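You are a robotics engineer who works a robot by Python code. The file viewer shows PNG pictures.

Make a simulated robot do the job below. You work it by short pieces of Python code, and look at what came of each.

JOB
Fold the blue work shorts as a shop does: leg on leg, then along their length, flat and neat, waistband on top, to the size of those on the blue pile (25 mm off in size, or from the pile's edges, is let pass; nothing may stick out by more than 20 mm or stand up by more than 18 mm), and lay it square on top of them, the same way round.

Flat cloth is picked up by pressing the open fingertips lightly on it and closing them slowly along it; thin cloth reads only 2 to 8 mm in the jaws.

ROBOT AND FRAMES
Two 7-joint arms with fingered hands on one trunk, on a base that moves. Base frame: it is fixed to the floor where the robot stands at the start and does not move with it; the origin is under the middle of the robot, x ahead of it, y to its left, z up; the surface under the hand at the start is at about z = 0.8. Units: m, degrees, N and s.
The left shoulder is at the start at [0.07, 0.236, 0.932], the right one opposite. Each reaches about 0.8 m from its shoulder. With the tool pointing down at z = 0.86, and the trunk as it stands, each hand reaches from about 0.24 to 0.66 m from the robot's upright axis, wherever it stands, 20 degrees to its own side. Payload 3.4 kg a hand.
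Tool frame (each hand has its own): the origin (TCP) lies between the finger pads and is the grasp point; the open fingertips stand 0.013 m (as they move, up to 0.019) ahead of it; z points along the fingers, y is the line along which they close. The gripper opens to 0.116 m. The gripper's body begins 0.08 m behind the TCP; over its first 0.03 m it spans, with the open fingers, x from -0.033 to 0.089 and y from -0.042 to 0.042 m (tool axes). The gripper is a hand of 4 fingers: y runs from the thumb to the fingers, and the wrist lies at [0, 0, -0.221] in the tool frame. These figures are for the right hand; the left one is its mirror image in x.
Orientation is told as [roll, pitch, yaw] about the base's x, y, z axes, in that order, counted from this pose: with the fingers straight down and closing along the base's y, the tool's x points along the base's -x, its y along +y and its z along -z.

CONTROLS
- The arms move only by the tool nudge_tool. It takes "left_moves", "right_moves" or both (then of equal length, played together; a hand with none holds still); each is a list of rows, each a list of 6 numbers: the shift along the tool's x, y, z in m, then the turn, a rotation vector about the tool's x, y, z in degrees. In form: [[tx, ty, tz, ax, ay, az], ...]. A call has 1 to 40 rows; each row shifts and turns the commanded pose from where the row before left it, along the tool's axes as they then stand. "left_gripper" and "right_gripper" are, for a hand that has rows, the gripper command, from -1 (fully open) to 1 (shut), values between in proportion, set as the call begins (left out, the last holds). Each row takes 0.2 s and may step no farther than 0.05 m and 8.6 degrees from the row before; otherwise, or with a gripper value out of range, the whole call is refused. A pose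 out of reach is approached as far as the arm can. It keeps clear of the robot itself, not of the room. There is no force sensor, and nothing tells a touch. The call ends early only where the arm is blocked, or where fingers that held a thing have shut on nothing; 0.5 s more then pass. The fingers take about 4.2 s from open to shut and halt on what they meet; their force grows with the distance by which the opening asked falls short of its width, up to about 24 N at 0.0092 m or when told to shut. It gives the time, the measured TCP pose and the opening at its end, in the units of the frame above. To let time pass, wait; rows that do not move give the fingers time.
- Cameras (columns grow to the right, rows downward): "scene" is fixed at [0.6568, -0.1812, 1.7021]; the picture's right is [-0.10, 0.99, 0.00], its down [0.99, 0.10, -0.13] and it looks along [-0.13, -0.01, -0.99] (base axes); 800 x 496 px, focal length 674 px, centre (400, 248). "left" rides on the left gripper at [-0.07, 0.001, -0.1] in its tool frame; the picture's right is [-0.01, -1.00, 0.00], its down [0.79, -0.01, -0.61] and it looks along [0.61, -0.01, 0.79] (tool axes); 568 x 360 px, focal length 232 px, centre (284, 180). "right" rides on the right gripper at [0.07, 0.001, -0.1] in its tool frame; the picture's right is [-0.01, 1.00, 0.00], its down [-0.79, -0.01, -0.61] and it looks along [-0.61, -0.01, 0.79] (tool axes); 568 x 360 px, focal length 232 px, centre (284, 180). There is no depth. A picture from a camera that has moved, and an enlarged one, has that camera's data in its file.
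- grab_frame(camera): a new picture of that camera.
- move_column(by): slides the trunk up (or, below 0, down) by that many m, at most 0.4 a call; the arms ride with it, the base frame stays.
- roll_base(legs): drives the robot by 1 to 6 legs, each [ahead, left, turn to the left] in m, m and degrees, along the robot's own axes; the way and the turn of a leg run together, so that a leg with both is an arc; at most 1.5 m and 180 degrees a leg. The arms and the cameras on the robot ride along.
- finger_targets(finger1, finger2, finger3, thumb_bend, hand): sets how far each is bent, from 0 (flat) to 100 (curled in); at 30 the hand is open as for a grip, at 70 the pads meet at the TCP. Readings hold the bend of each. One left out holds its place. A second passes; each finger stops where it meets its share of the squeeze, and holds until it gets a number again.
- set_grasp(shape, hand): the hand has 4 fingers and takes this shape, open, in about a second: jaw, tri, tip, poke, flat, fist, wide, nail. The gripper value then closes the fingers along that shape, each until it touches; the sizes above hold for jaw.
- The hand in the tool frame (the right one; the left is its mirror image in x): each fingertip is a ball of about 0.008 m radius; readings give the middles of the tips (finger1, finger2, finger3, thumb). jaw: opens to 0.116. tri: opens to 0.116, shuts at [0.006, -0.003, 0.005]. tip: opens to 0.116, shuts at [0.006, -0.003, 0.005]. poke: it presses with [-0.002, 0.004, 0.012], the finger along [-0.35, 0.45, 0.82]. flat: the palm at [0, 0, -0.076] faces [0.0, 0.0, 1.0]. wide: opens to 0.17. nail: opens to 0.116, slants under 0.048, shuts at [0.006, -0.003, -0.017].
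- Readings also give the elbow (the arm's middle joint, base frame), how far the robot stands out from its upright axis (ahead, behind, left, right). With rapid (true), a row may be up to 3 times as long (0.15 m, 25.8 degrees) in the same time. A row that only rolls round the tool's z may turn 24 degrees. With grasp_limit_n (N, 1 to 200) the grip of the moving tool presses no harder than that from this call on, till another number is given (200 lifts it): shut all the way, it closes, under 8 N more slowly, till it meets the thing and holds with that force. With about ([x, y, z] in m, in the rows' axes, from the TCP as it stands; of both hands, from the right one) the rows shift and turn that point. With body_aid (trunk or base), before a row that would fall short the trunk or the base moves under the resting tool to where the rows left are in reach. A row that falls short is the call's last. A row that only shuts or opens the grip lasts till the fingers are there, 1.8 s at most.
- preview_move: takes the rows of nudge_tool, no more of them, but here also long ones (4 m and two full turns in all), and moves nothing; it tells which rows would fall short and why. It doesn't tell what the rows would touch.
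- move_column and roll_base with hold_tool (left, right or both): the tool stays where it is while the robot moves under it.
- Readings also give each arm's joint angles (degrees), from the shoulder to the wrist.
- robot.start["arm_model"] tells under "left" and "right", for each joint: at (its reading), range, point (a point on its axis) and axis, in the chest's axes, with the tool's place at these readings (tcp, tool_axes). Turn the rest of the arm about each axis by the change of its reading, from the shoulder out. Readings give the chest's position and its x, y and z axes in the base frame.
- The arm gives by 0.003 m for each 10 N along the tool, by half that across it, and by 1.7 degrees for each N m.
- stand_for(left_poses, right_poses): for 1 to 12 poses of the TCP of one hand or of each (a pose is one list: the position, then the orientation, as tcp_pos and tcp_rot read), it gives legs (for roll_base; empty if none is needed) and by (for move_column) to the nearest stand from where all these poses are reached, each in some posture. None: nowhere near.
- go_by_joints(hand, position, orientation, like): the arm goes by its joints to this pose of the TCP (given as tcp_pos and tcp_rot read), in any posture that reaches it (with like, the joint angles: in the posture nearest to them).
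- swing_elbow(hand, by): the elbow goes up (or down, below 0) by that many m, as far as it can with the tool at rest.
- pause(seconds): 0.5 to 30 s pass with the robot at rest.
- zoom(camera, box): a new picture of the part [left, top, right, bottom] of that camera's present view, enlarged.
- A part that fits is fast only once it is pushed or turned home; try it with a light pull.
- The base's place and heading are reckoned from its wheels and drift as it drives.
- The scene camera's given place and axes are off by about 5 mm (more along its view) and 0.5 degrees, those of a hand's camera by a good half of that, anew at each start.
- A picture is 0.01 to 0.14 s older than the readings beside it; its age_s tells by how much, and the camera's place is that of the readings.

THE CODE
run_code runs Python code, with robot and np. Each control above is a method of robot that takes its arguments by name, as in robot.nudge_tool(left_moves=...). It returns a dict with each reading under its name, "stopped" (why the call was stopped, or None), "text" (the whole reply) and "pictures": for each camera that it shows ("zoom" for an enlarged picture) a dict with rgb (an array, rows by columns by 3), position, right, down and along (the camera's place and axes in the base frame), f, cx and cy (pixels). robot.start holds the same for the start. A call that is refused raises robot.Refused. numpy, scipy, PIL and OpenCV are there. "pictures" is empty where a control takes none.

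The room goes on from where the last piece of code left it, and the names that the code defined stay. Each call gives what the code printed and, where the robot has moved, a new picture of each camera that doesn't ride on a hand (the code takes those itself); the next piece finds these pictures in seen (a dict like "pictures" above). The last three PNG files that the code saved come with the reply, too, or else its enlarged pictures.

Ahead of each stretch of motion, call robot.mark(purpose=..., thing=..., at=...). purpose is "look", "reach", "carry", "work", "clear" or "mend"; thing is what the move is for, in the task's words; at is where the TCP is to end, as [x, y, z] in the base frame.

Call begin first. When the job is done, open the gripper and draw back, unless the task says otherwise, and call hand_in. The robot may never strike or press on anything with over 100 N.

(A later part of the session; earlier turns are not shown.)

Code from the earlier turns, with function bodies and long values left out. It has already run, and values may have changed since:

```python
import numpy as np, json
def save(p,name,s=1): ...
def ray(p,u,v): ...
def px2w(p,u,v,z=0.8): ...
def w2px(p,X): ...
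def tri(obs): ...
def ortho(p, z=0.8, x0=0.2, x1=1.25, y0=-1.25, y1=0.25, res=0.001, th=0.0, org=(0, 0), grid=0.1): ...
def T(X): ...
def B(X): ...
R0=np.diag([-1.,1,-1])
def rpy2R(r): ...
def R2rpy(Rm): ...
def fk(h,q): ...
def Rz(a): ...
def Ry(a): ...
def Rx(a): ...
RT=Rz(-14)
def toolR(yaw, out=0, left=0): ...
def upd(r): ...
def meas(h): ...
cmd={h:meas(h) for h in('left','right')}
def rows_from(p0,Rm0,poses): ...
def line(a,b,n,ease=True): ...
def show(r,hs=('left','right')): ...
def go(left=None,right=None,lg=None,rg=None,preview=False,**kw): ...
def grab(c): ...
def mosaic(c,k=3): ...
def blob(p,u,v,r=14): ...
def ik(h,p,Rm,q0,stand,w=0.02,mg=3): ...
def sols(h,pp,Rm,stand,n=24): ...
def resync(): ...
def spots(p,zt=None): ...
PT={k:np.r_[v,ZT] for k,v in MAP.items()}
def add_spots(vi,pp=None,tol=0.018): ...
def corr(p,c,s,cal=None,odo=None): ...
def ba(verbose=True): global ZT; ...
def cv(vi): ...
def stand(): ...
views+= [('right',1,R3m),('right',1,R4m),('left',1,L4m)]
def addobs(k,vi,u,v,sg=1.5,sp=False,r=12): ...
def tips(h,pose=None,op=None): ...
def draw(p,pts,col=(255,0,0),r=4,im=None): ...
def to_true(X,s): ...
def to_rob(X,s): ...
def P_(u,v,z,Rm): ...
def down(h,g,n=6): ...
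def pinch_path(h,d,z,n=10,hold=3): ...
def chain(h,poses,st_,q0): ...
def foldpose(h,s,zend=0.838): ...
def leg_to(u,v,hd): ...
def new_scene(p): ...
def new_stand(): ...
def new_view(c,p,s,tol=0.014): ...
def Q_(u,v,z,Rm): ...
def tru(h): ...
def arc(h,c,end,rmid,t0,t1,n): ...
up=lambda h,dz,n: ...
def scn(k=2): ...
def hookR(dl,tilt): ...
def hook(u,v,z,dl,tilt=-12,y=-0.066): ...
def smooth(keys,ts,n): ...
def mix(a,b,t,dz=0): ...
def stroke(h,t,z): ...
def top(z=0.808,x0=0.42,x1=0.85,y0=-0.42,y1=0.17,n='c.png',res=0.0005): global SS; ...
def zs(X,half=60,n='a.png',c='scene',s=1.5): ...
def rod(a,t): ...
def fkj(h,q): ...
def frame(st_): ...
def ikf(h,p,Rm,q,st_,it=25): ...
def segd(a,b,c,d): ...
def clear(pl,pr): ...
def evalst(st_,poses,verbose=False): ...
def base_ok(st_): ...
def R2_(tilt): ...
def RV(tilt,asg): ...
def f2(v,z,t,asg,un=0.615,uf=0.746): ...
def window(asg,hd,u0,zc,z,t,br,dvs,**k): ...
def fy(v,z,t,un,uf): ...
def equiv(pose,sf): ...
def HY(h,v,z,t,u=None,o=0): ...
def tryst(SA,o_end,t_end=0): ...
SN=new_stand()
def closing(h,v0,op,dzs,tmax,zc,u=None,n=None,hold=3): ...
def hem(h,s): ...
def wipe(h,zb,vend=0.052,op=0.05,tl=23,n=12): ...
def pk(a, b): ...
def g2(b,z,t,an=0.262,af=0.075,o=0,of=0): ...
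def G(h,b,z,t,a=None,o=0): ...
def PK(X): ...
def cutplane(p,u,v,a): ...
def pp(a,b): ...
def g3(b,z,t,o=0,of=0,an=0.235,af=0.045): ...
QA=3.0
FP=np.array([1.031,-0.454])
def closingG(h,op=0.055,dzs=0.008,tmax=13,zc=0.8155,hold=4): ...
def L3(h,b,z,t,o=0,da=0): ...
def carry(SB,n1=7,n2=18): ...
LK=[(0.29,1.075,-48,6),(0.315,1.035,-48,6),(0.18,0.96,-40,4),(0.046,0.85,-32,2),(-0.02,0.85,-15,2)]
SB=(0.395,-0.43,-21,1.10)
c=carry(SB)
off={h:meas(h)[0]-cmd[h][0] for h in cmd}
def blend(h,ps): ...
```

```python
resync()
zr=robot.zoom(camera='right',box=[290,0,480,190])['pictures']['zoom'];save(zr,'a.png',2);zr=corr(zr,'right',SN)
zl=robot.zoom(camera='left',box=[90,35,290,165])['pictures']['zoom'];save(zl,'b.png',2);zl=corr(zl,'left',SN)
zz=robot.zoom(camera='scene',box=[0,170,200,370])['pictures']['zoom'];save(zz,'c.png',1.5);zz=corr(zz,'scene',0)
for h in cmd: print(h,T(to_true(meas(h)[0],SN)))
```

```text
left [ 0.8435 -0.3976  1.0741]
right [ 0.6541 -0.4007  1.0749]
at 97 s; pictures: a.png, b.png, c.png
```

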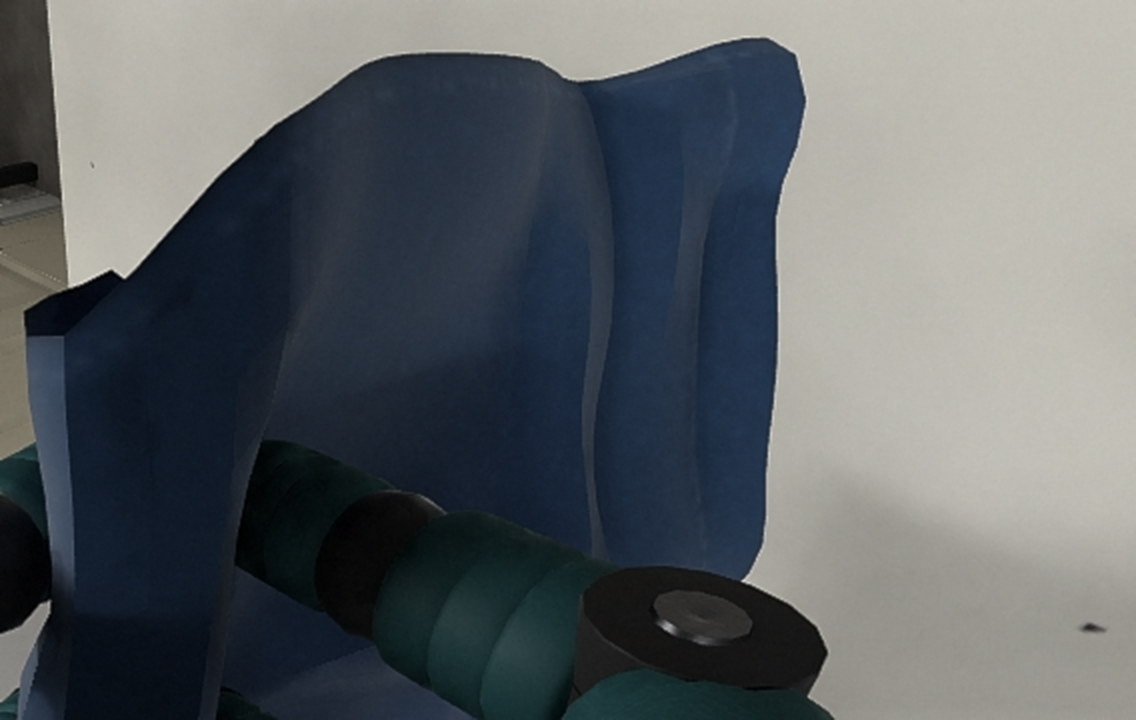

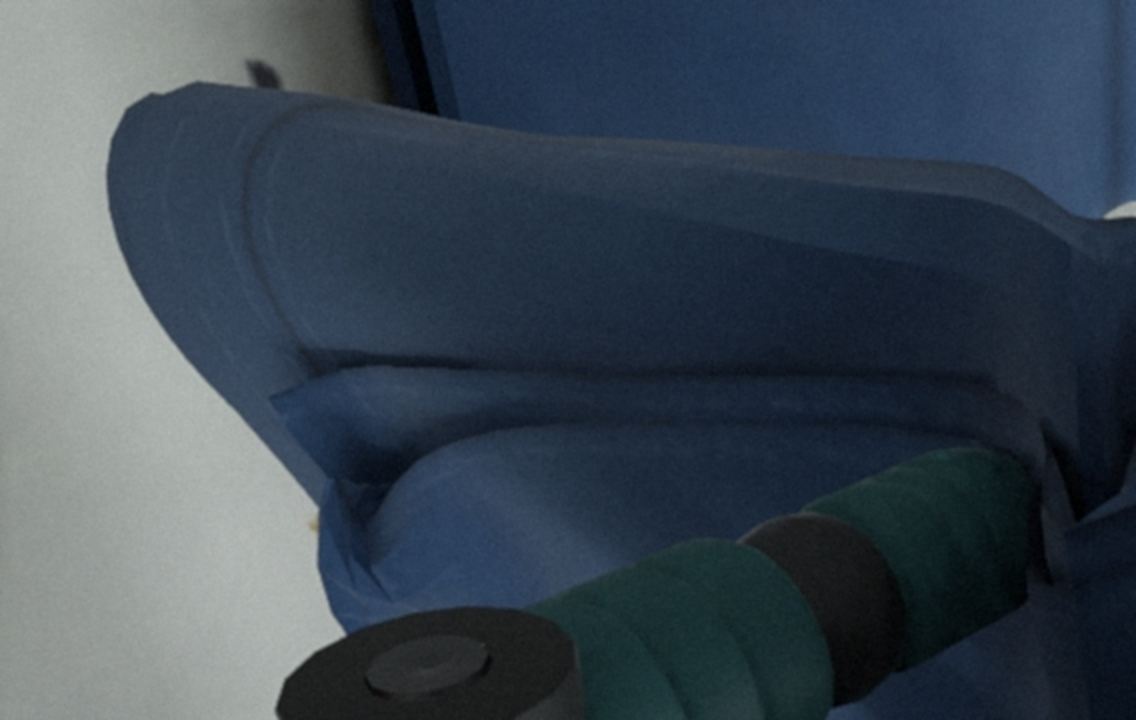

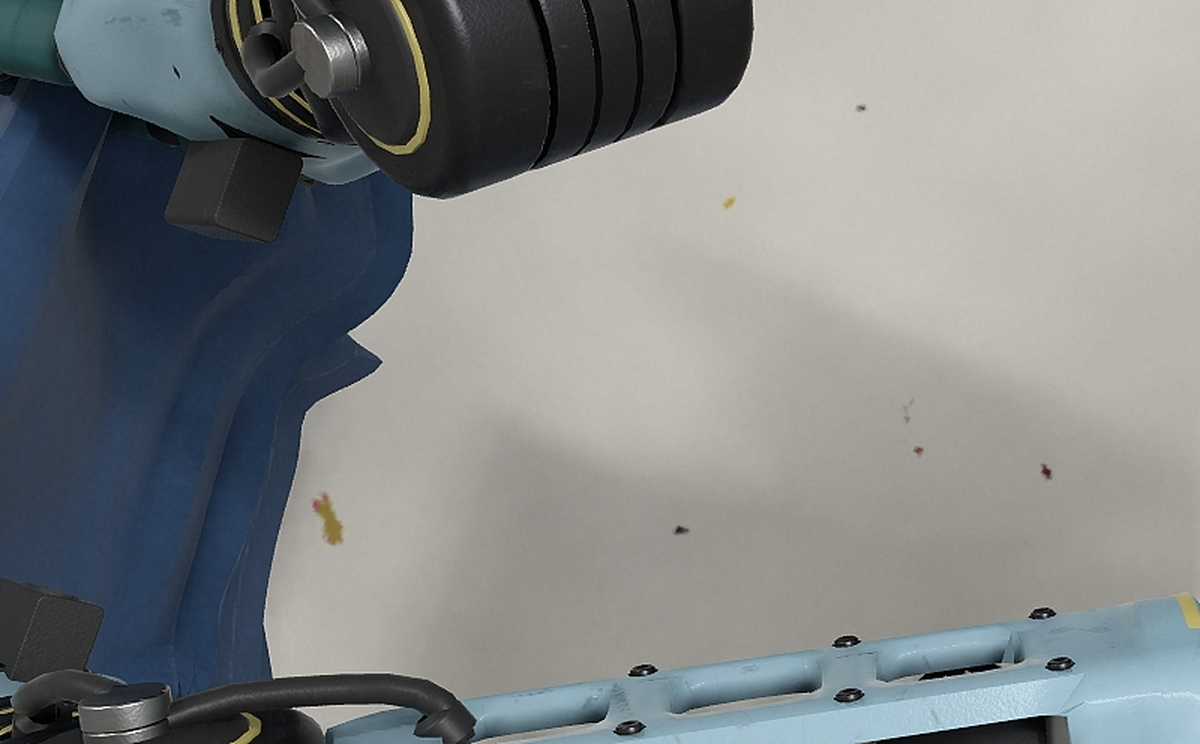

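```python
s=stand();print([round(base_ok(tuple(np.array(s)+(np.array(SB)-s)*t)),3) for t in np.linspace(0,1,6)])
r=upd(robot.roll_base(legs=[leg_to(*SB[:3])]));resync();show(r)
R9m=mosaic('right',2);L9m=mosaic('left',2);save(R9m,'a.png');save(L9m,'b.png')
SN=new_stand();new_view('right',R9m,SN);new_view('left',L9m,SN)
```

```text
[np.float64(0.03), np.float64(0.085), np.float64(0.13), np.float64(0.1), np.float64(0.07), np.float64(0.04)]
t 100.2 stopped None
left T [ 1.0143 -0.726   1.0735] err mm [0. 0. 0.] rot err [0. 0. 0.] open 0.0164 bend [70.0, 72.0, 63.0, 64.0] q [100.5, 6.0, -82.2, 43.0, -72.6, 58.0, -27.4] elbow [ 0.7982 -0.3245  1.152 ]
right T [ 0.8253 -0.7384  1.0744] err mm [0. 0. 0.] rot err [-0. -0. -0.] open 0.0132 bend [71.0, 74.0, 61.0, 66.0] q [136.1, 10.6, -119.2, 93.6, 95.2, -101.0, -51.8] elbow [ 0.5544 -0.7646  1.2851]
base T [ 0.3982 -0.4274] -20.799999999999997 chest [0.286, -0.5099, 1.0976] [0.0033, -0.0028, 1.0]
right 0 []
left 2 []
at 104 s; pictures: scene, a.png, b.png
```

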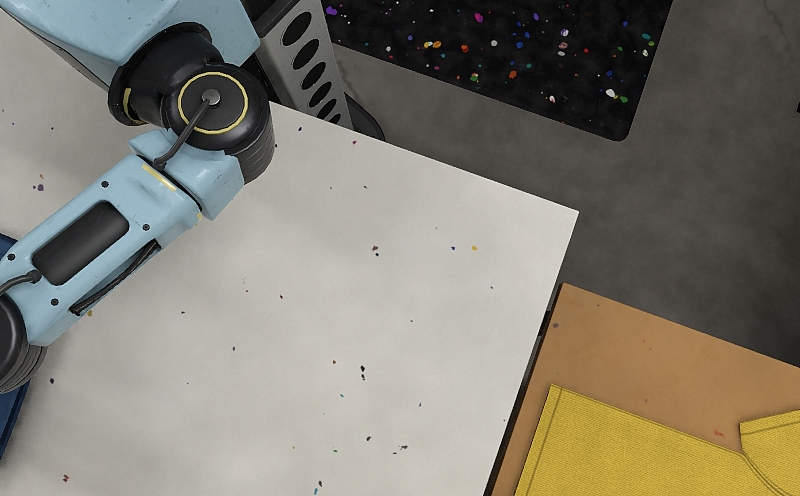

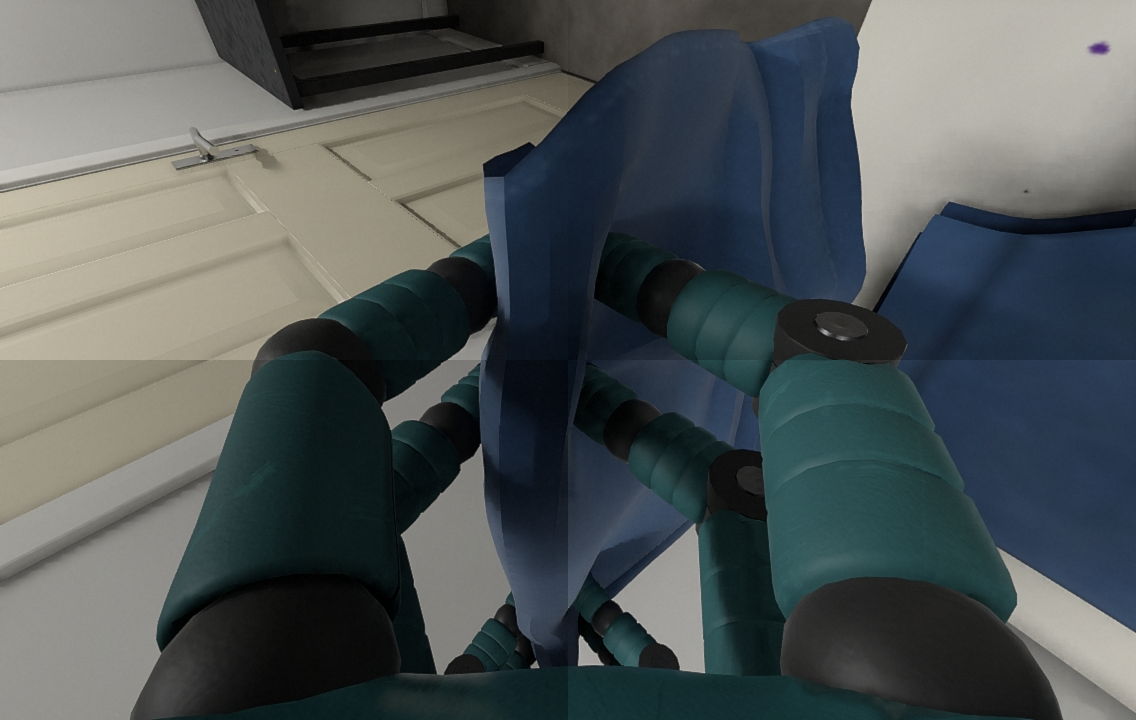

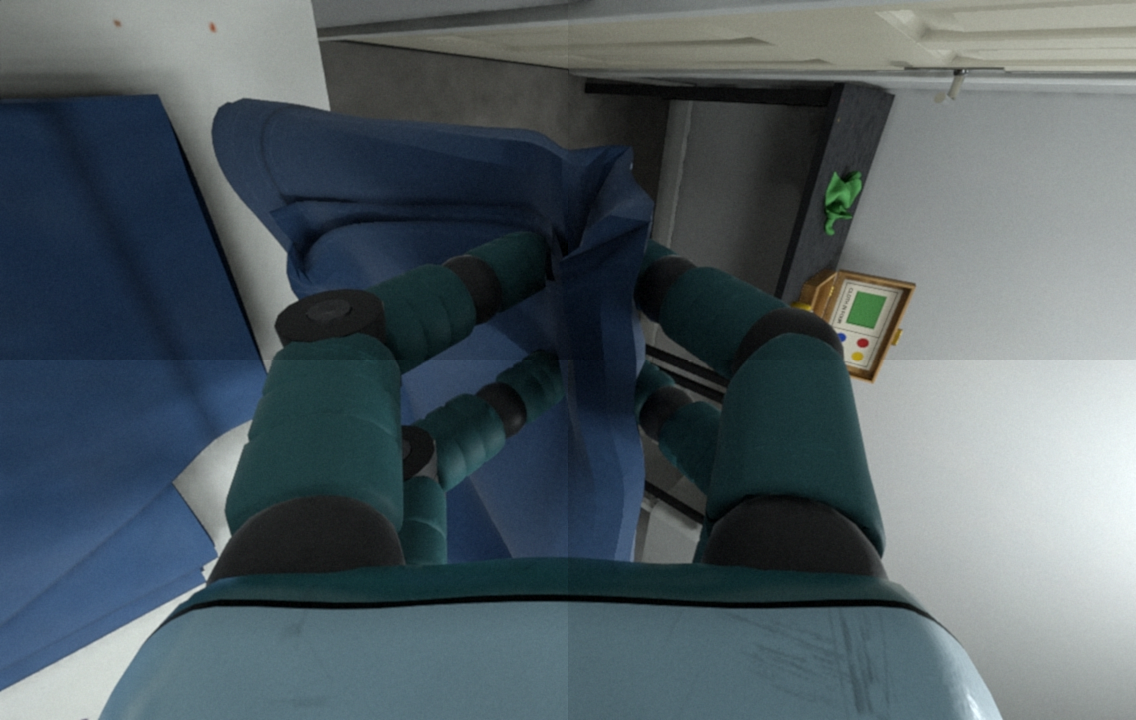

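```python
vr,vl=len(views)-2,len(views)-1
addobs('sN',vr,1099,48,sp=True,r=18);addobs('sS',vr,1026,191,sp=True,r=7);addobs('p_wb0',vr,948,202);addobs('p_wb1',vr,936,215)
addobs('p_wbfar',vl,158,95);addobs('p_hem2',vl,217,553,sg=2.5)
ba(False)
print({k:PT[k].round(4) for k in PT if k.startswith('p_')})
def PP(X):
    X=T(X);x=Rz(-QA)[:2,:2]@(X[:2]-FP);return np.r_[-x[0],-x[1],X[2]].round(4)
print({k:PP(B(PT[k])) for k in PT if k.startswith('p_')})
for h in cmd: print(h,PP(to_true(meas(h)[0],SN)))
Lc=corr(L9m,'left',SN);Rc=corr(R9m,'right',SN)
# rays to the hanging corners, cut with a few planes b = const
for nm,p,uv in (('wb far',Lc,(235,102)),('wb edge',Lc,(213,140)),('hem far',Lc,(272,212)),('far edge up',Lc,(520,130)),('fold far',Lc,(632,150)),('hem near',Rc,(850,22)),('fold near',Rc,(485,165))):
    o=PP(p['position']);d=PP(p['position']+ray(p,*uv))-o
    print(nm,[(o+d*(b-o[1])/d[1]).round(3) for b in (0.26,0.28,0.30,0.32)])
```

```text
ZT 0.7964 +- 0.0021 rms 0.55
scene [ 4.4  0.2 -6.5] [ 0.26 -0.25  0.24]
right [-2.2 -1.1  9.9] [ 0.33  0.29 -0.05]
left [ 0.6  0.8 -3.1] [ 0.09  0.25 -0.24]
odo 1 [ 0.  -1.3] -0.28
odo 2 [-1.1  1.1] -0.79
odo 3 [ 2.2 -0.7] -1.3
odo 4 [-0.4  0.1] -2.05
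  big ('wbc', 2) [-2.7  0.4]
  big ('wbF', 8) [-2.  -2.5]
{'p_hem0': array([ 0.732 , -0.6579,  0.7977]), 'p_hem1': array([ 0.7363, -0.6562,  0.8138]), 'p_hem2': array([ 0.7561, -0.6687,  0.8167]), 'p_wb0': array([ 0.8546, -0.7314,  0.8037]), 'p_wb1': array([ 0.8566, -0.7317,  0.82  ]), 'p_wbfar': array([ 1.0507, -0.7277,  0.8202])}
{'p_hem0': array([0.3092, 0.1879, 0.7977]), 'p_hem1': array([0.3049, 0.1865, 0.8138]), 'p_hem2': array([0.2857, 0.2001, 0.8167]), 'p_wb0': array([0.1907, 0.2678, 0.8037]), 'p_wb1': array([0.1887, 0.2681, 0.82  ]), 'p_wbfar': array([-0.0053,  0.2743,  0.8202])}
left [0.0436 0.292  1.0735]
right [0.2329 0.2877 1.0744]
wb far [array([-0.01 ,  0.26 ,  0.983]), array([-0.006,  0.28 ,  0.913]), array([-0.002,  0.3  ,  0.843]), array([0.001, 0.32 , 0.773])]
wb edge [array([0.003, 0.26 , 0.948]), array([0.012, 0.28 , 0.863]), array([0.021, 0.3  , 0.778]), array([0.03 , 0.32 , 0.694])]
hem far [array([0.02 , 0.26 , 0.983]), array([0.036, 0.28 , 0.914]), array([0.052, 0.3  , 0.844]), array([0.068, 0.32 , 0.774])]
far edge up [array([-0.011,  0.26 ,  1.096]), array([-0.008,  0.28 ,  1.075]), array([-0.005,  0.3  ,  1.053]), array([-0.002,  0.32 ,  1.032])]
fold far [array([-0.01 ,  0.26 ,  1.115]), array([-0.007,  0.28 ,  1.101]), array([-0.004,  0.3  ,  1.087]), array([-0.   ,  0.32 ,  1.073])]
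hem near [array([0.295, 0.26 , 1.043]), array([0.289, 0.28 , 0.992]), array([0.283, 0.3  , 0.94 ]), array([0.277, 0.32 , 0.888])]
fold near [array([0.29 , 0.26 , 1.111]), array([0.282, 0.28 , 1.098]), array([0.274, 0.3  , 1.085]), array([0.266, 0.32 , 1.072])]
at 104 s; pictures: none, as the robot has not moved
```

```python
AL={'left':0.045,'right':0.2345}
def L3(h,b,z,t,o=0,a=None):
    return Q_(*pp(AL[h] if a is None else a,b),z,RT@Rz(QA)@Rx(t)@Ry(-o)@R0)
K=[(0.303,1.04,-48,6),(0.262,0.99,-46,5),(0.19,0.94,-42,4),(0.12,0.893,-38,3),(0.078,0.866,-36,2)]
paths={h:smooth([cmd[h]]+[L3(h,*k) for k in K],[0,4,9,14,19,23],23) for h in cmd}
rr=go(left=paths['left']+[L3('left',0.05,0.854,-35,2)],right=paths['right']+[L3('right',0.05,0.854,-35,2)],preview=True)
if 'every row' in rr['text']:
    r=go(left=paths['left'][:11],right=paths['right'][:11])
    save(mosaic('right',2),'a.png');save(mosaic('left',2),'b.png')
```

```text
every row is in reach
left fingertips at the last pose, as now bent (base frame): [[0.864, -0.705, 0.848], [0.826, -0.704, 0.85], [0.823, -0.724, 0.864], [0.861, -0.726, 0.86]]
right fingertips at the last pose, as now bent (base frame): [[0.64, -0.673, 0.847], [0.677, -0.682, 0.853], [0.674, -0.702, 0.865], [0.637, -0.692, 0.858]]
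t 107.1 stopped None
left T [ 1.0068 -0.6701  0.9708] err mm [-1.1  0.2  0.9] rot err [-0.3  0.   0.1] open 0.0164 bend [70.0, 72.0, 63.0, 64.0] q [92.2, 22.0, -87.5, 66.5, -77.8, 50.1, -21.3] elbow [ 0.8203 -0.252   1.109 ]
right T [ 0.8195 -0.6867  0.9706] err mm [0.3 0.2 0.7] rot err [ 0.1 -0.   0. ] open 0.0132 bend [71.0, 74.0, 61.0, 66.0] q [125.4, 3.5, -119.8, 95.9, 94.4, -96.4, -38.1] elbow [ 0.5969 -0.7447  1.245 ]
base T [ 0.3982 -0.4275] -20.799999999999997 chest [0.2858, -0.5089, 1.0978] [0.0031, -0.0018, 1.0]
at 108 s; pictures: scene, a.png, b.png
```

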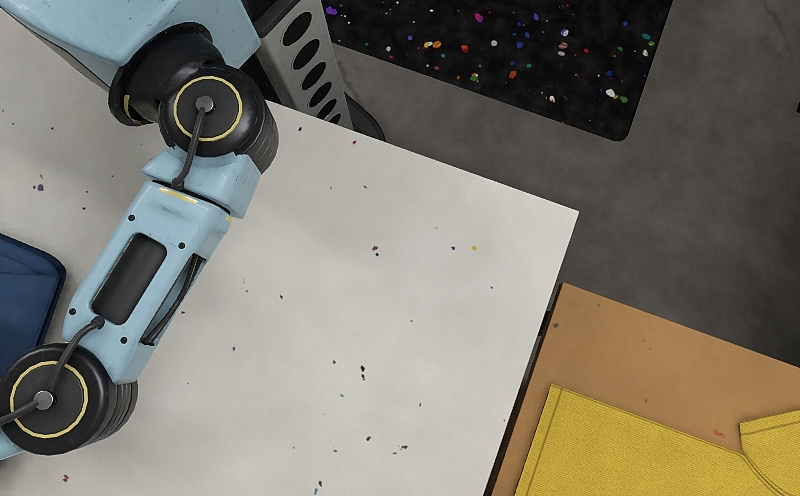

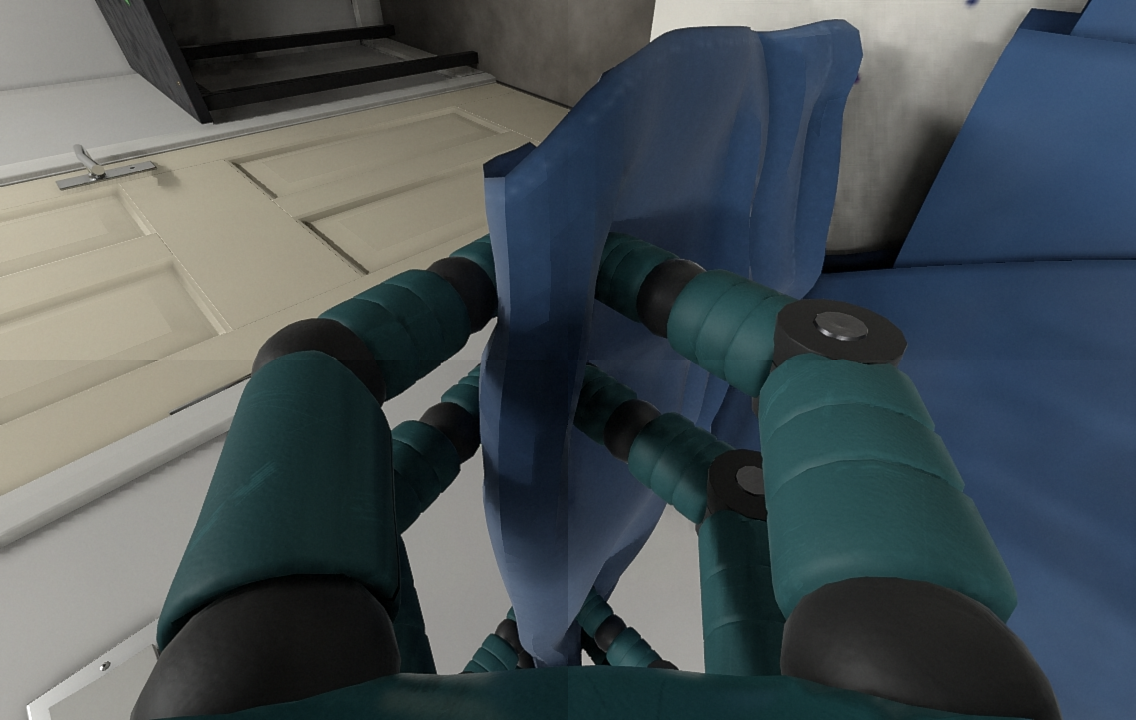

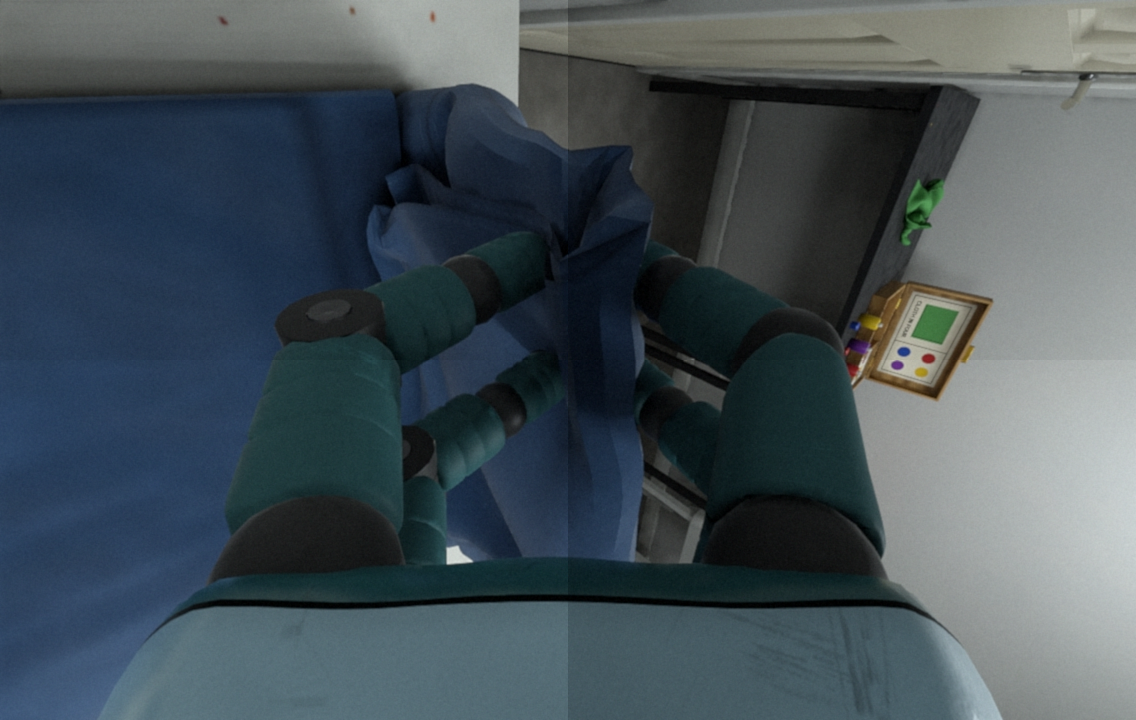

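```python
save(robot.zoom(camera='left',box=[150,25,330,160])['pictures']['zoom'],'a.png',2)
save(robot.zoom(camera='right',box=[310,110,470,270])['pictures']['zoom'],'b.png',2)
```

```text
at 108 s; pictures: a.png, b.png
```

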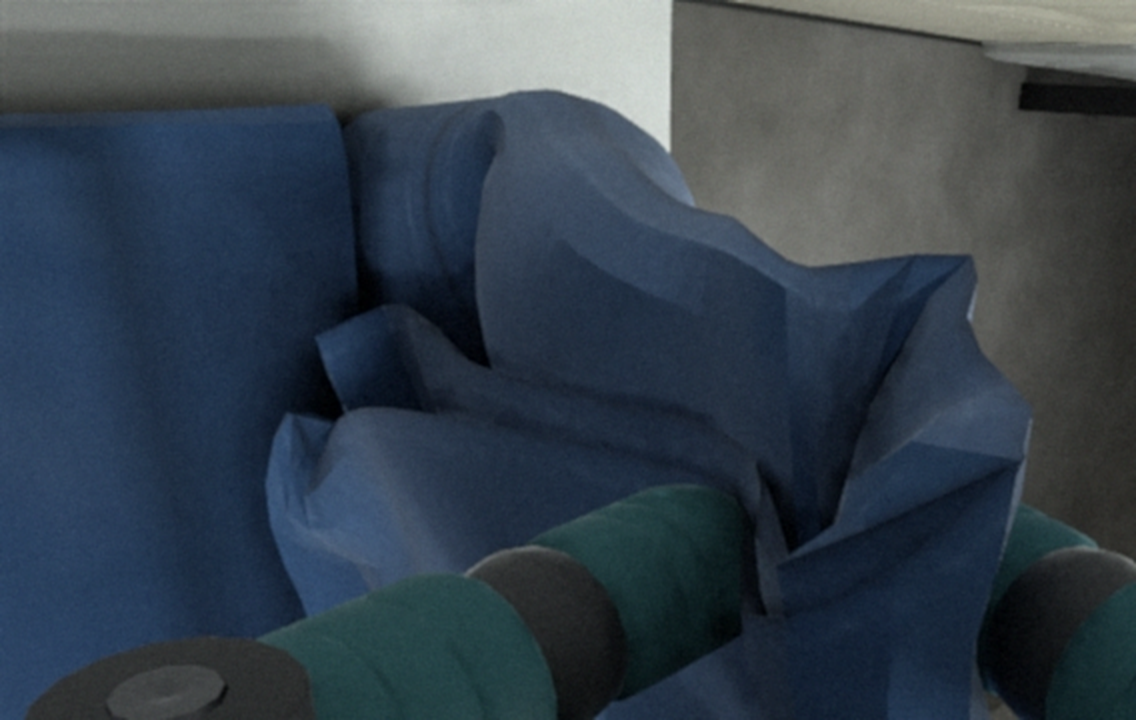

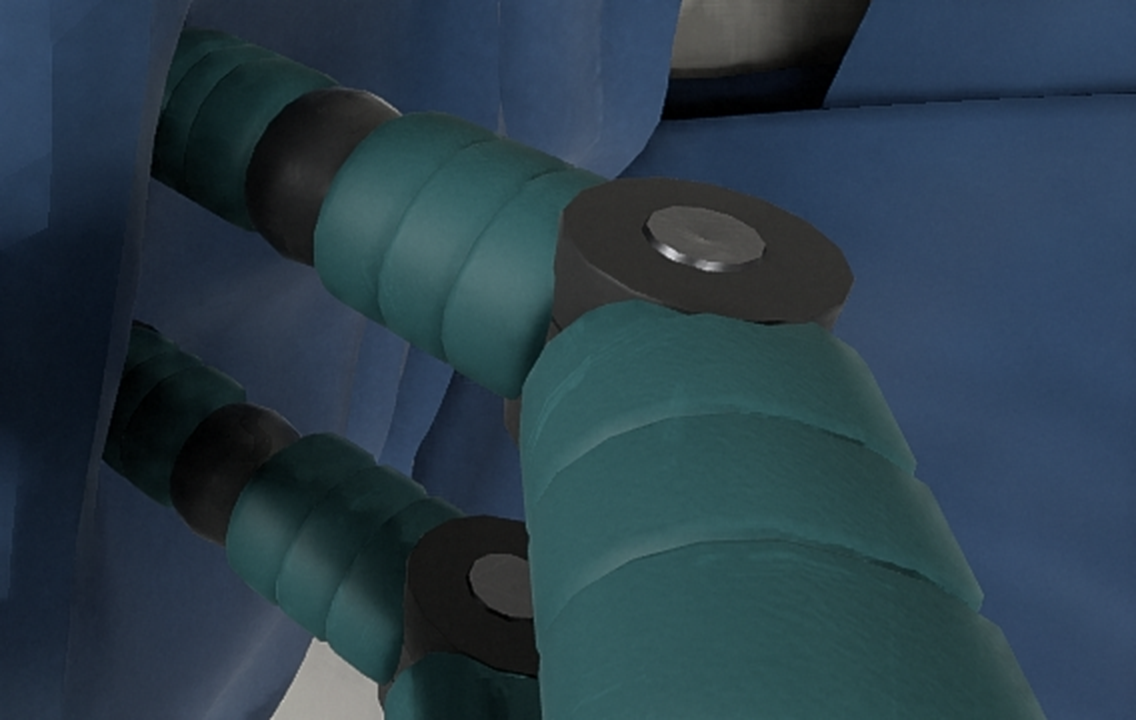

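```python
K=[(0.19,0.963,-42,4),(0.15,0.938,-40,3),(0.108,0.902,-38,3)]
paths={h:smooth([cmd[h]]+[L3(h,*k) for k in K],[0,4,8,12],12) for h in cmd}
r=go(left=paths['left'],right=paths['right'])
save(mosaic('right',2),'a.png');save(mosaic('left',2),'b.png')
```

```text
t 110.4 stopped None
left T [ 0.9961 -0.542   0.9028] err mm [-0.5  0.8  0.8] rot err [-0.4 -0.2 -0.1] open 0.0164 bend [70.0, 72.0, 63.0, 64.0] q [87.4, 44.3, -89.7, 87.1, -79.2, 51.5, -24.8] elbow [ 0.8095 -0.1465  1.087 ]
right T [ 0.8086 -0.5583  0.9031] err mm [0.7 1.2 1.1] rot err [-0.  -0.2 -0.1] open 0.0132 bend [70.0, 74.0, 61.0, 66.0] q [115.7, -15.4, -115.9, 82.4, 100.3, -95.8, -28.5] elbow [ 0.6331 -0.6625  1.197 ]
base T [ 0.3982 -0.4275] -20.799999999999997 chest [0.2864, -0.5077, 1.0971] [0.0035, -0.0007, 1.0]
at 111 s; pictures: scene, a.png, b.png
```

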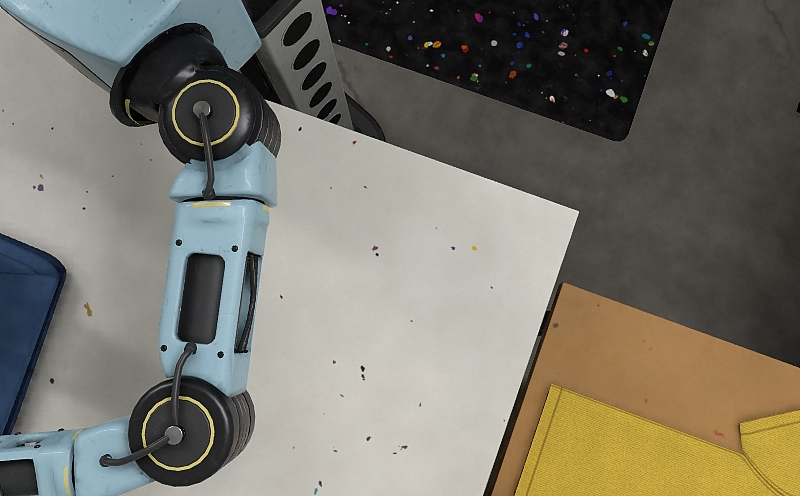

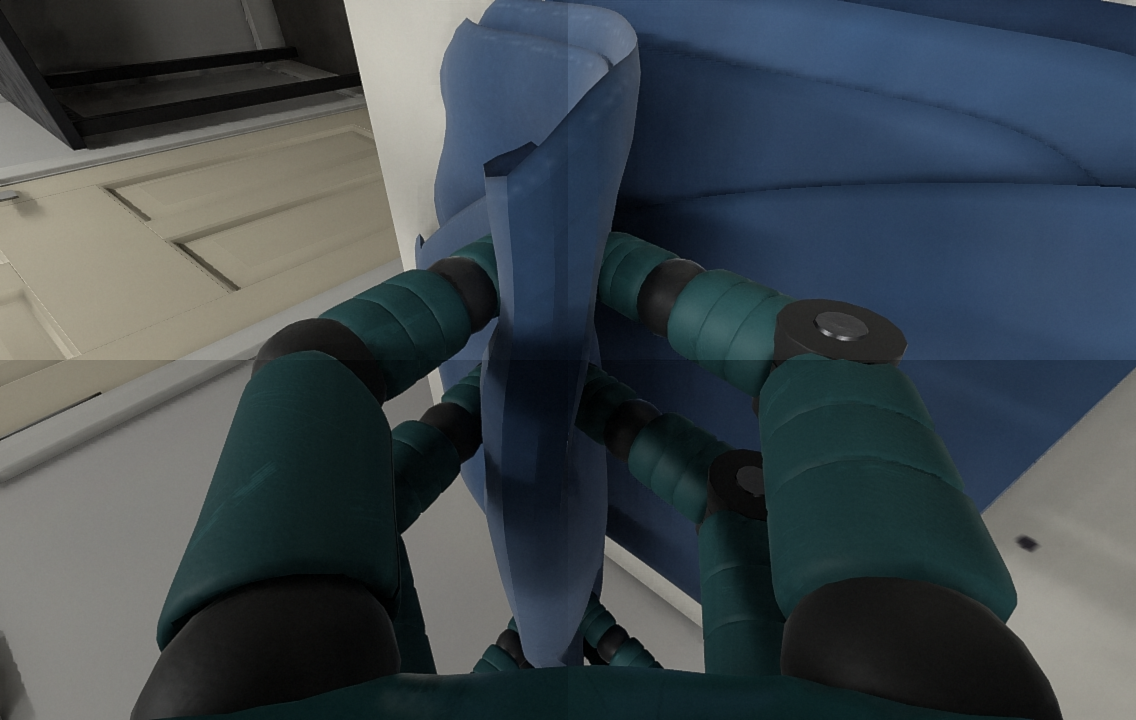

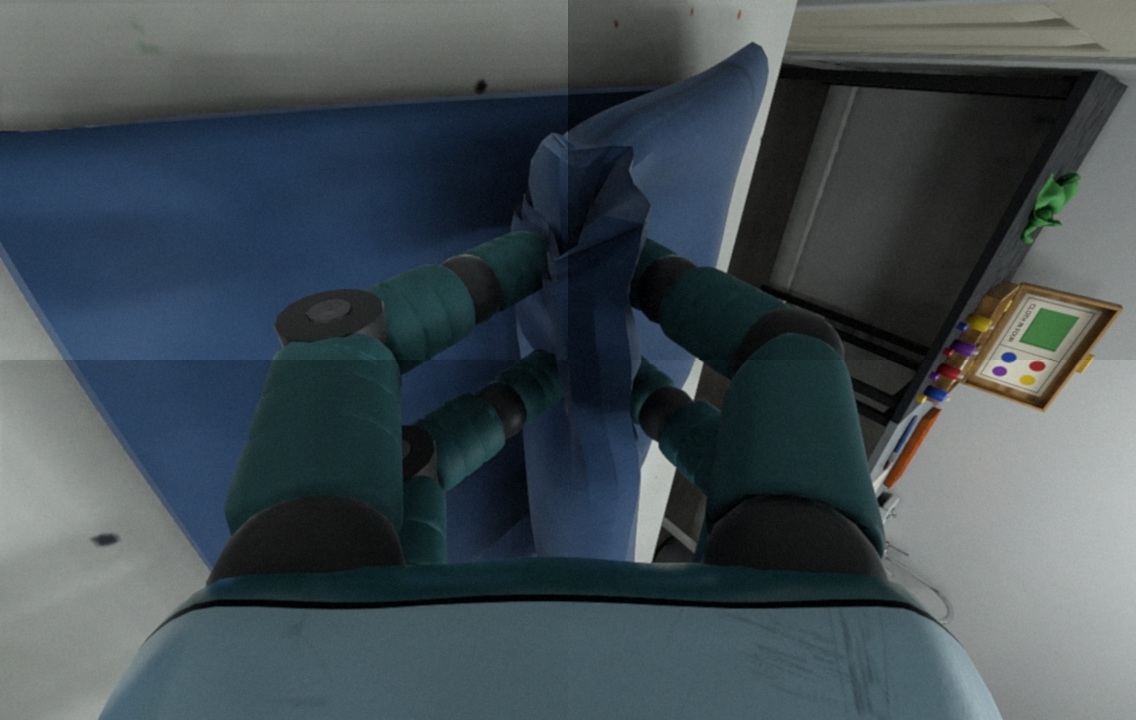

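```python
zl=robot.zoom(camera='left',box=[270,10,410,130])['pictures']['zoom'];save(zl,'a.png',2)
zr=robot.zoom(camera='right',box=[180,0,330,150])['pictures']['zoom'];save(zr,'b.png',2)
Lc=corr(grab('left'),'left',SN);Rc=corr(grab('right'),'right',SN)
for nm,p,uv in (('wb far',Lc,(755,43)),('far edge',Lc,(650,92)),('far edge',Lc,(570,133)),('wb edge',Lc,(735,190)),('wb edge',Lc,(700,350)),('hem near in',Rc,(468,20)),('hem edge',Rc,(440,190)),('wb near',Rc,(418,236))):
    print(nm,[PP(px2w(p,uv[0]/2,uv[1]/2,z)) for z in (0.825,0.84,0.855)])
```

```text
wb far [array([-0.0221,  0.2895,  0.825 ]), array([-0.022 ,  0.2664,  0.84  ]), array([-0.0219,  0.2434,  0.855 ])]
far edge [array([-0.0036,  0.2167,  0.825 ]), array([-0.0052,  0.2005,  0.84  ]), array([-0.0068,  0.1842,  0.855 ])]
far edge [array([0.0091, 0.172 , 0.825 ]), array([0.0063, 0.1599, 0.84  ]), array([0.0036, 0.1478, 0.855 ])]
wb edge [array([0.0501, 0.2989, 0.825 ]), array([0.0435, 0.2749, 0.84  ]), array([0.0369, 0.251 , 0.855 ])]
wb edge [array([0.1629, 0.2967, 0.825 ]), array([0.1458, 0.273 , 0.84  ]), array([0.1286, 0.2493, 0.855 ])]
hem near in [array([0.2882, 0.2168, 0.825 ]), array([0.2897, 0.2003, 0.84  ]), array([0.2912, 0.1838, 0.855 ])]
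hem edge [array([0.2163, 0.2532, 0.825 ]), array([0.2251, 0.233 , 0.84  ]), array([0.2339, 0.2127, 0.855 ])]
wb near [array([0.1829, 0.2823, 0.825 ]), array([0.1951, 0.2591, 0.84  ]), array([0.2073, 0.2359, 0.855 ])]
at 111 s; pictures: a.png, b.png
```

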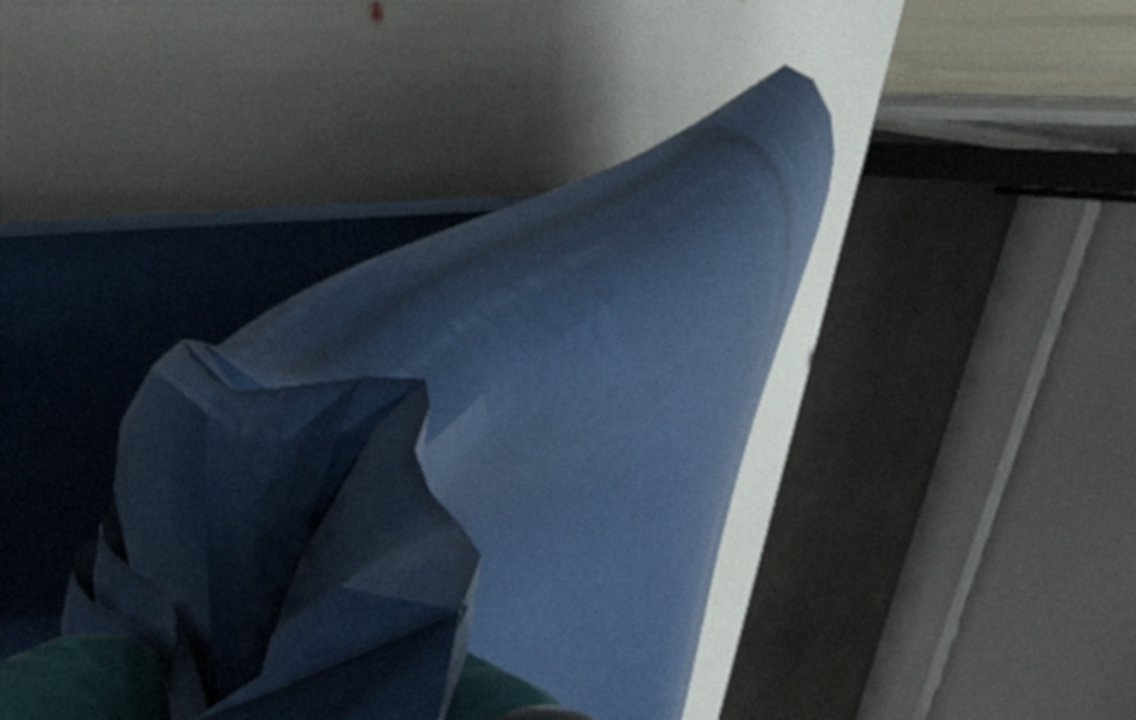

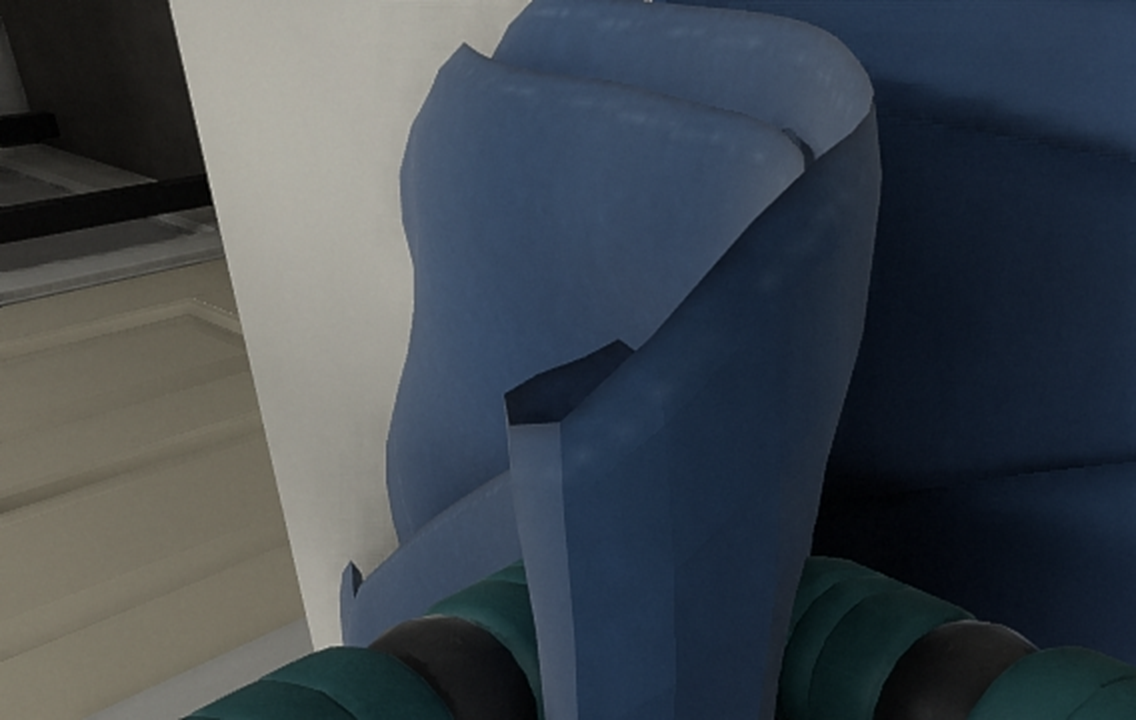

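```python
K=[(0.078,0.873,-36,2),(0.052,0.856,-35,2)]
paths={h:smooth([cmd[h]]+[L3(h,*k) for k in K],[0,4,8],8) for h in cmd}
r=go(left=paths['left'],right=paths['right'])
Rm_=mosaic('right',2);Lm_=mosaic('left',2);save(Rm_,'a.png');save(Lm_,'b.png')
top(z=0.84,x0=0.68,x1=1.1,y0=-0.62,y1=-0.35)
```

```text
t 113.1 stopped None
left T [ 0.9913 -0.4867  0.8573] err mm [-0.4  0.3  1.3] rot err [-0.6 -0.1 -0.3] open 0.0164 bend [70.0, 72.0, 63.0, 65.0] q [84.7, 51.8, -93.0, 90.8, -77.5, 50.3, -31.0] elbow [ 0.7957 -0.1118  1.078 ]
right T [ 0.8039 -0.5033  0.8573] err mm [1.  0.5 1.3] rot err [-0.2  0.  -0.1] open 0.0128 bend [70.0, 73.0, 61.0, 66.0] q [102.6, -23.1, -112.2, 71.4, 93.2, -99.5, -26.4] elbow [ 0.6469 -0.6312  1.139 ]
base T [ 0.3983 -0.4276] -20.799999999999997 chest [0.2859, -0.5077, 1.0974] [0.0031, -0.0006, 1.0]
at 113 s; pictures: scene, a.png, b.png, c.png
```

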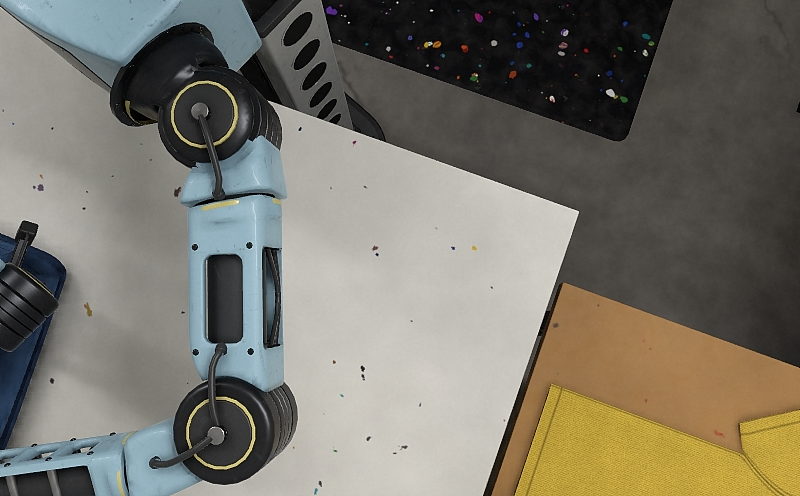

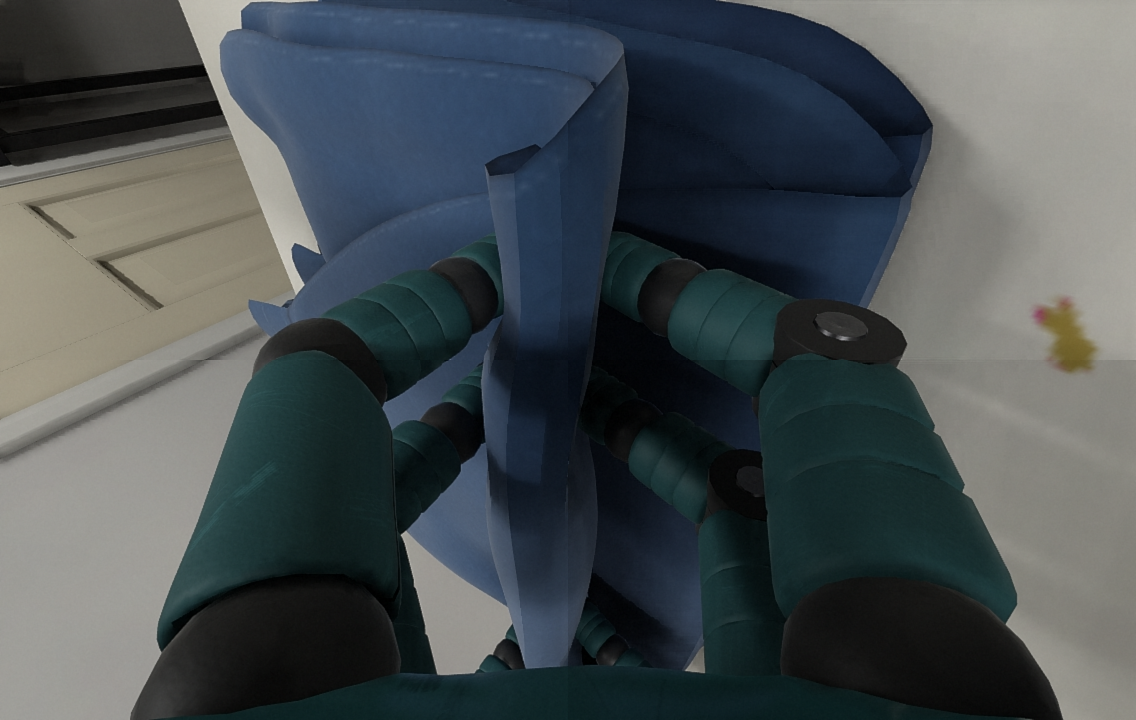

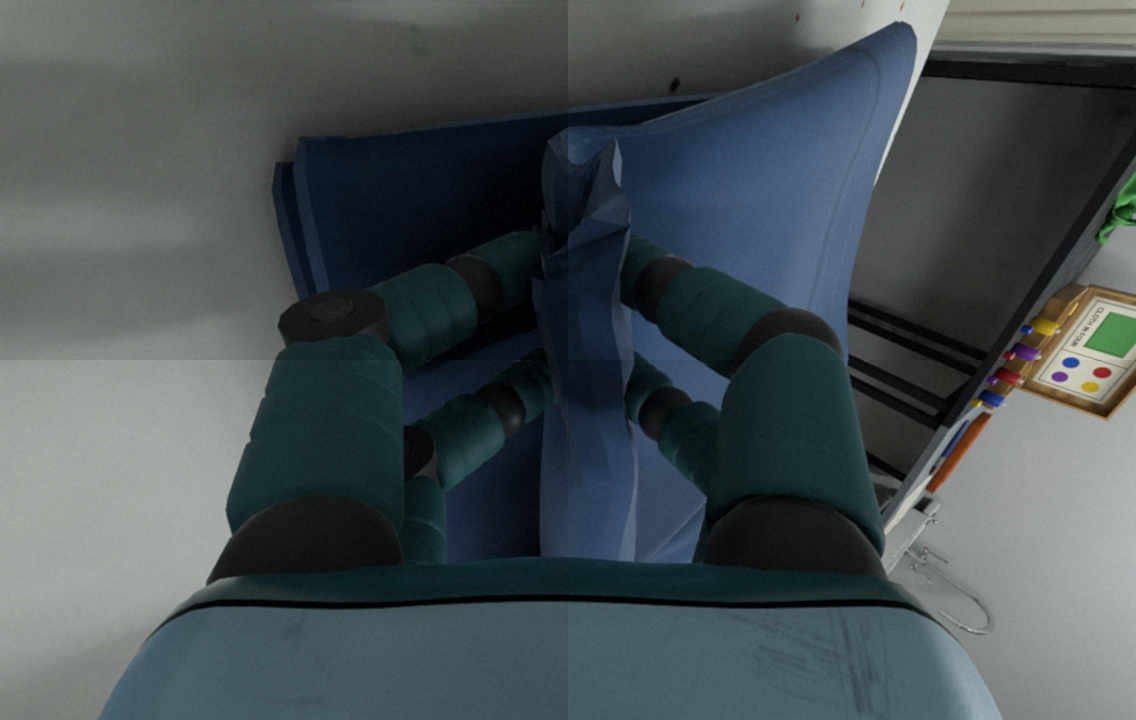

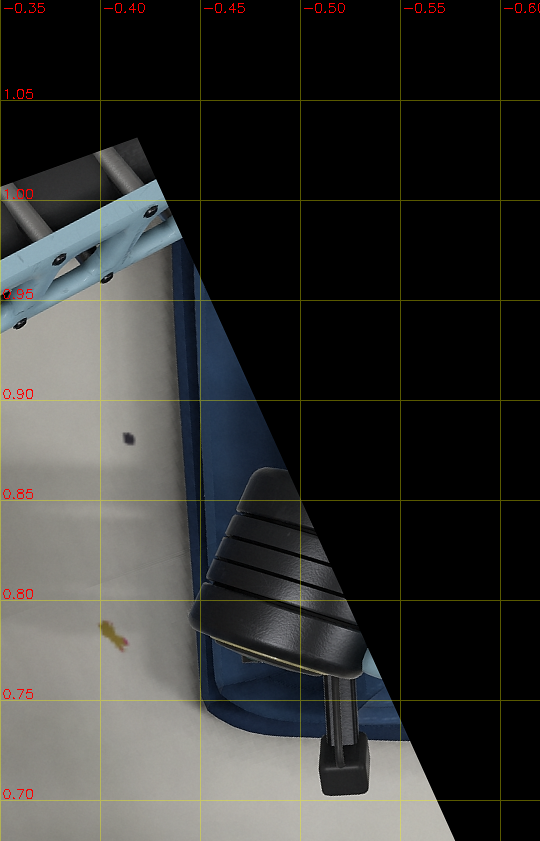

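```python
Lc=corr(Lm_,'left',SN);Rc=corr(Rm_,'right',SN)
for nm,p,uv in (('wb far',Lc,(903,22)),('wb far2',Lc,(917,45)),('seam',Lc,(870,50)),('far edge',Lc,(735,90)),('far edge',Lc,(640,125)),('wb edge',Lc,(875,190)),('wb edge',Lc,(848,330)),('hem near in',Rc,(222,40)),('hem near out',Rc,(243,8)),('hem edge',Rc,(300,200)),('wb near',Rc,(248,300)),('wb near2',Rc,(293,246))):
    print(nm,[PP(px2w(p,*uv,z)) for z in (0.825,0.84,0.855)])
print('pile fold corners',PP(px2w(Lc,300,138,0.823)),PP(px2w(Rc,908,195,0.823)))
for h in cmd: print(h,[PP(x) for x in to_true(tips(h),SN)])
save(robot.zoom(camera='left',box=[310,0,470,200])['pictures']['zoom'],'a.png',2)
save(robot.zoom(camera='right',box=[100,0,260,190])['pictures']['zoom'],'b.png',2)
```

```text
wb far [array([-0.0275,  0.2551,  0.825 ]), array([-0.0269,  0.2216,  0.84  ]), array([-0.0264,  0.1881,  0.855 ])]
wb far2 [array([-0.0191,  0.2767,  0.825 ]), array([-0.0196,  0.2405,  0.84  ]), array([-0.0201,  0.2042,  0.855 ])]
seam [array([-0.0175,  0.2342,  0.825 ]), array([-0.0182,  0.2033,  0.84  ]), array([-0.019 ,  0.1725,  0.855 ])]
far edge [array([-0.0066,  0.1484,  0.825 ]), array([-0.0087,  0.1285,  0.84  ]), array([-0.0109,  0.1085,  0.855 ])]
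far edge [array([0.0009, 0.1044, 0.825 ]), array([-0.0022,  0.0901,  0.84  ]), array([-0.0052,  0.0758,  0.855 ])]
wb edge [array([0.0489, 0.2911, 0.825 ]), array([0.0397, 0.253 , 0.84  ]), array([0.0306, 0.2149, 0.855 ])]
wb edge [array([0.1578, 0.3366, 0.825 ]), array([0.1348, 0.2927, 0.84  ]), array([0.1118, 0.2489, 0.855 ])]
hem near in [array([0.2837, 0.2471, 0.825 ]), array([0.2861, 0.2123, 0.84  ]), array([0.2885, 0.1776, 0.855 ])]
hem near out [array([0.2944, 0.2209, 0.825 ]), array([0.2953, 0.1898, 0.84  ]), array([0.2961, 0.1588, 0.855 ])]
hem edge [array([0.2219, 0.2314, 0.825 ]), array([0.233 , 0.1988, 0.84  ]), array([0.2441, 0.1663, 0.855 ])]
wb near [array([0.1192, 0.3679, 0.825 ]), array([0.1449, 0.316 , 0.84  ]), array([0.1706, 0.2641, 0.855 ])]
wb near2 [array([0.1914, 0.2581, 0.825 ]), array([0.2069, 0.2218, 0.84  ]), array([0.2223, 0.1855, 0.855 ])]
pile fold corners [-0.004   0.0084  0.823 ] [ 0.2695 -0.0001  0.823 ]
left [array([0.026 , 0.0458, 0.8508]), array([0.0643, 0.0481, 0.8525]), array([0.0644, 0.0684, 0.8671]), array([0.0271, 0.0647, 0.8629])]
right [array([0.2528, 0.0463, 0.8492]), array([0.214 , 0.0507, 0.855 ]), array([0.2138, 0.0714, 0.8686]), array([0.2518, 0.0666, 0.861 ])]
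at 113 s; pictures: a.png, b.png
```

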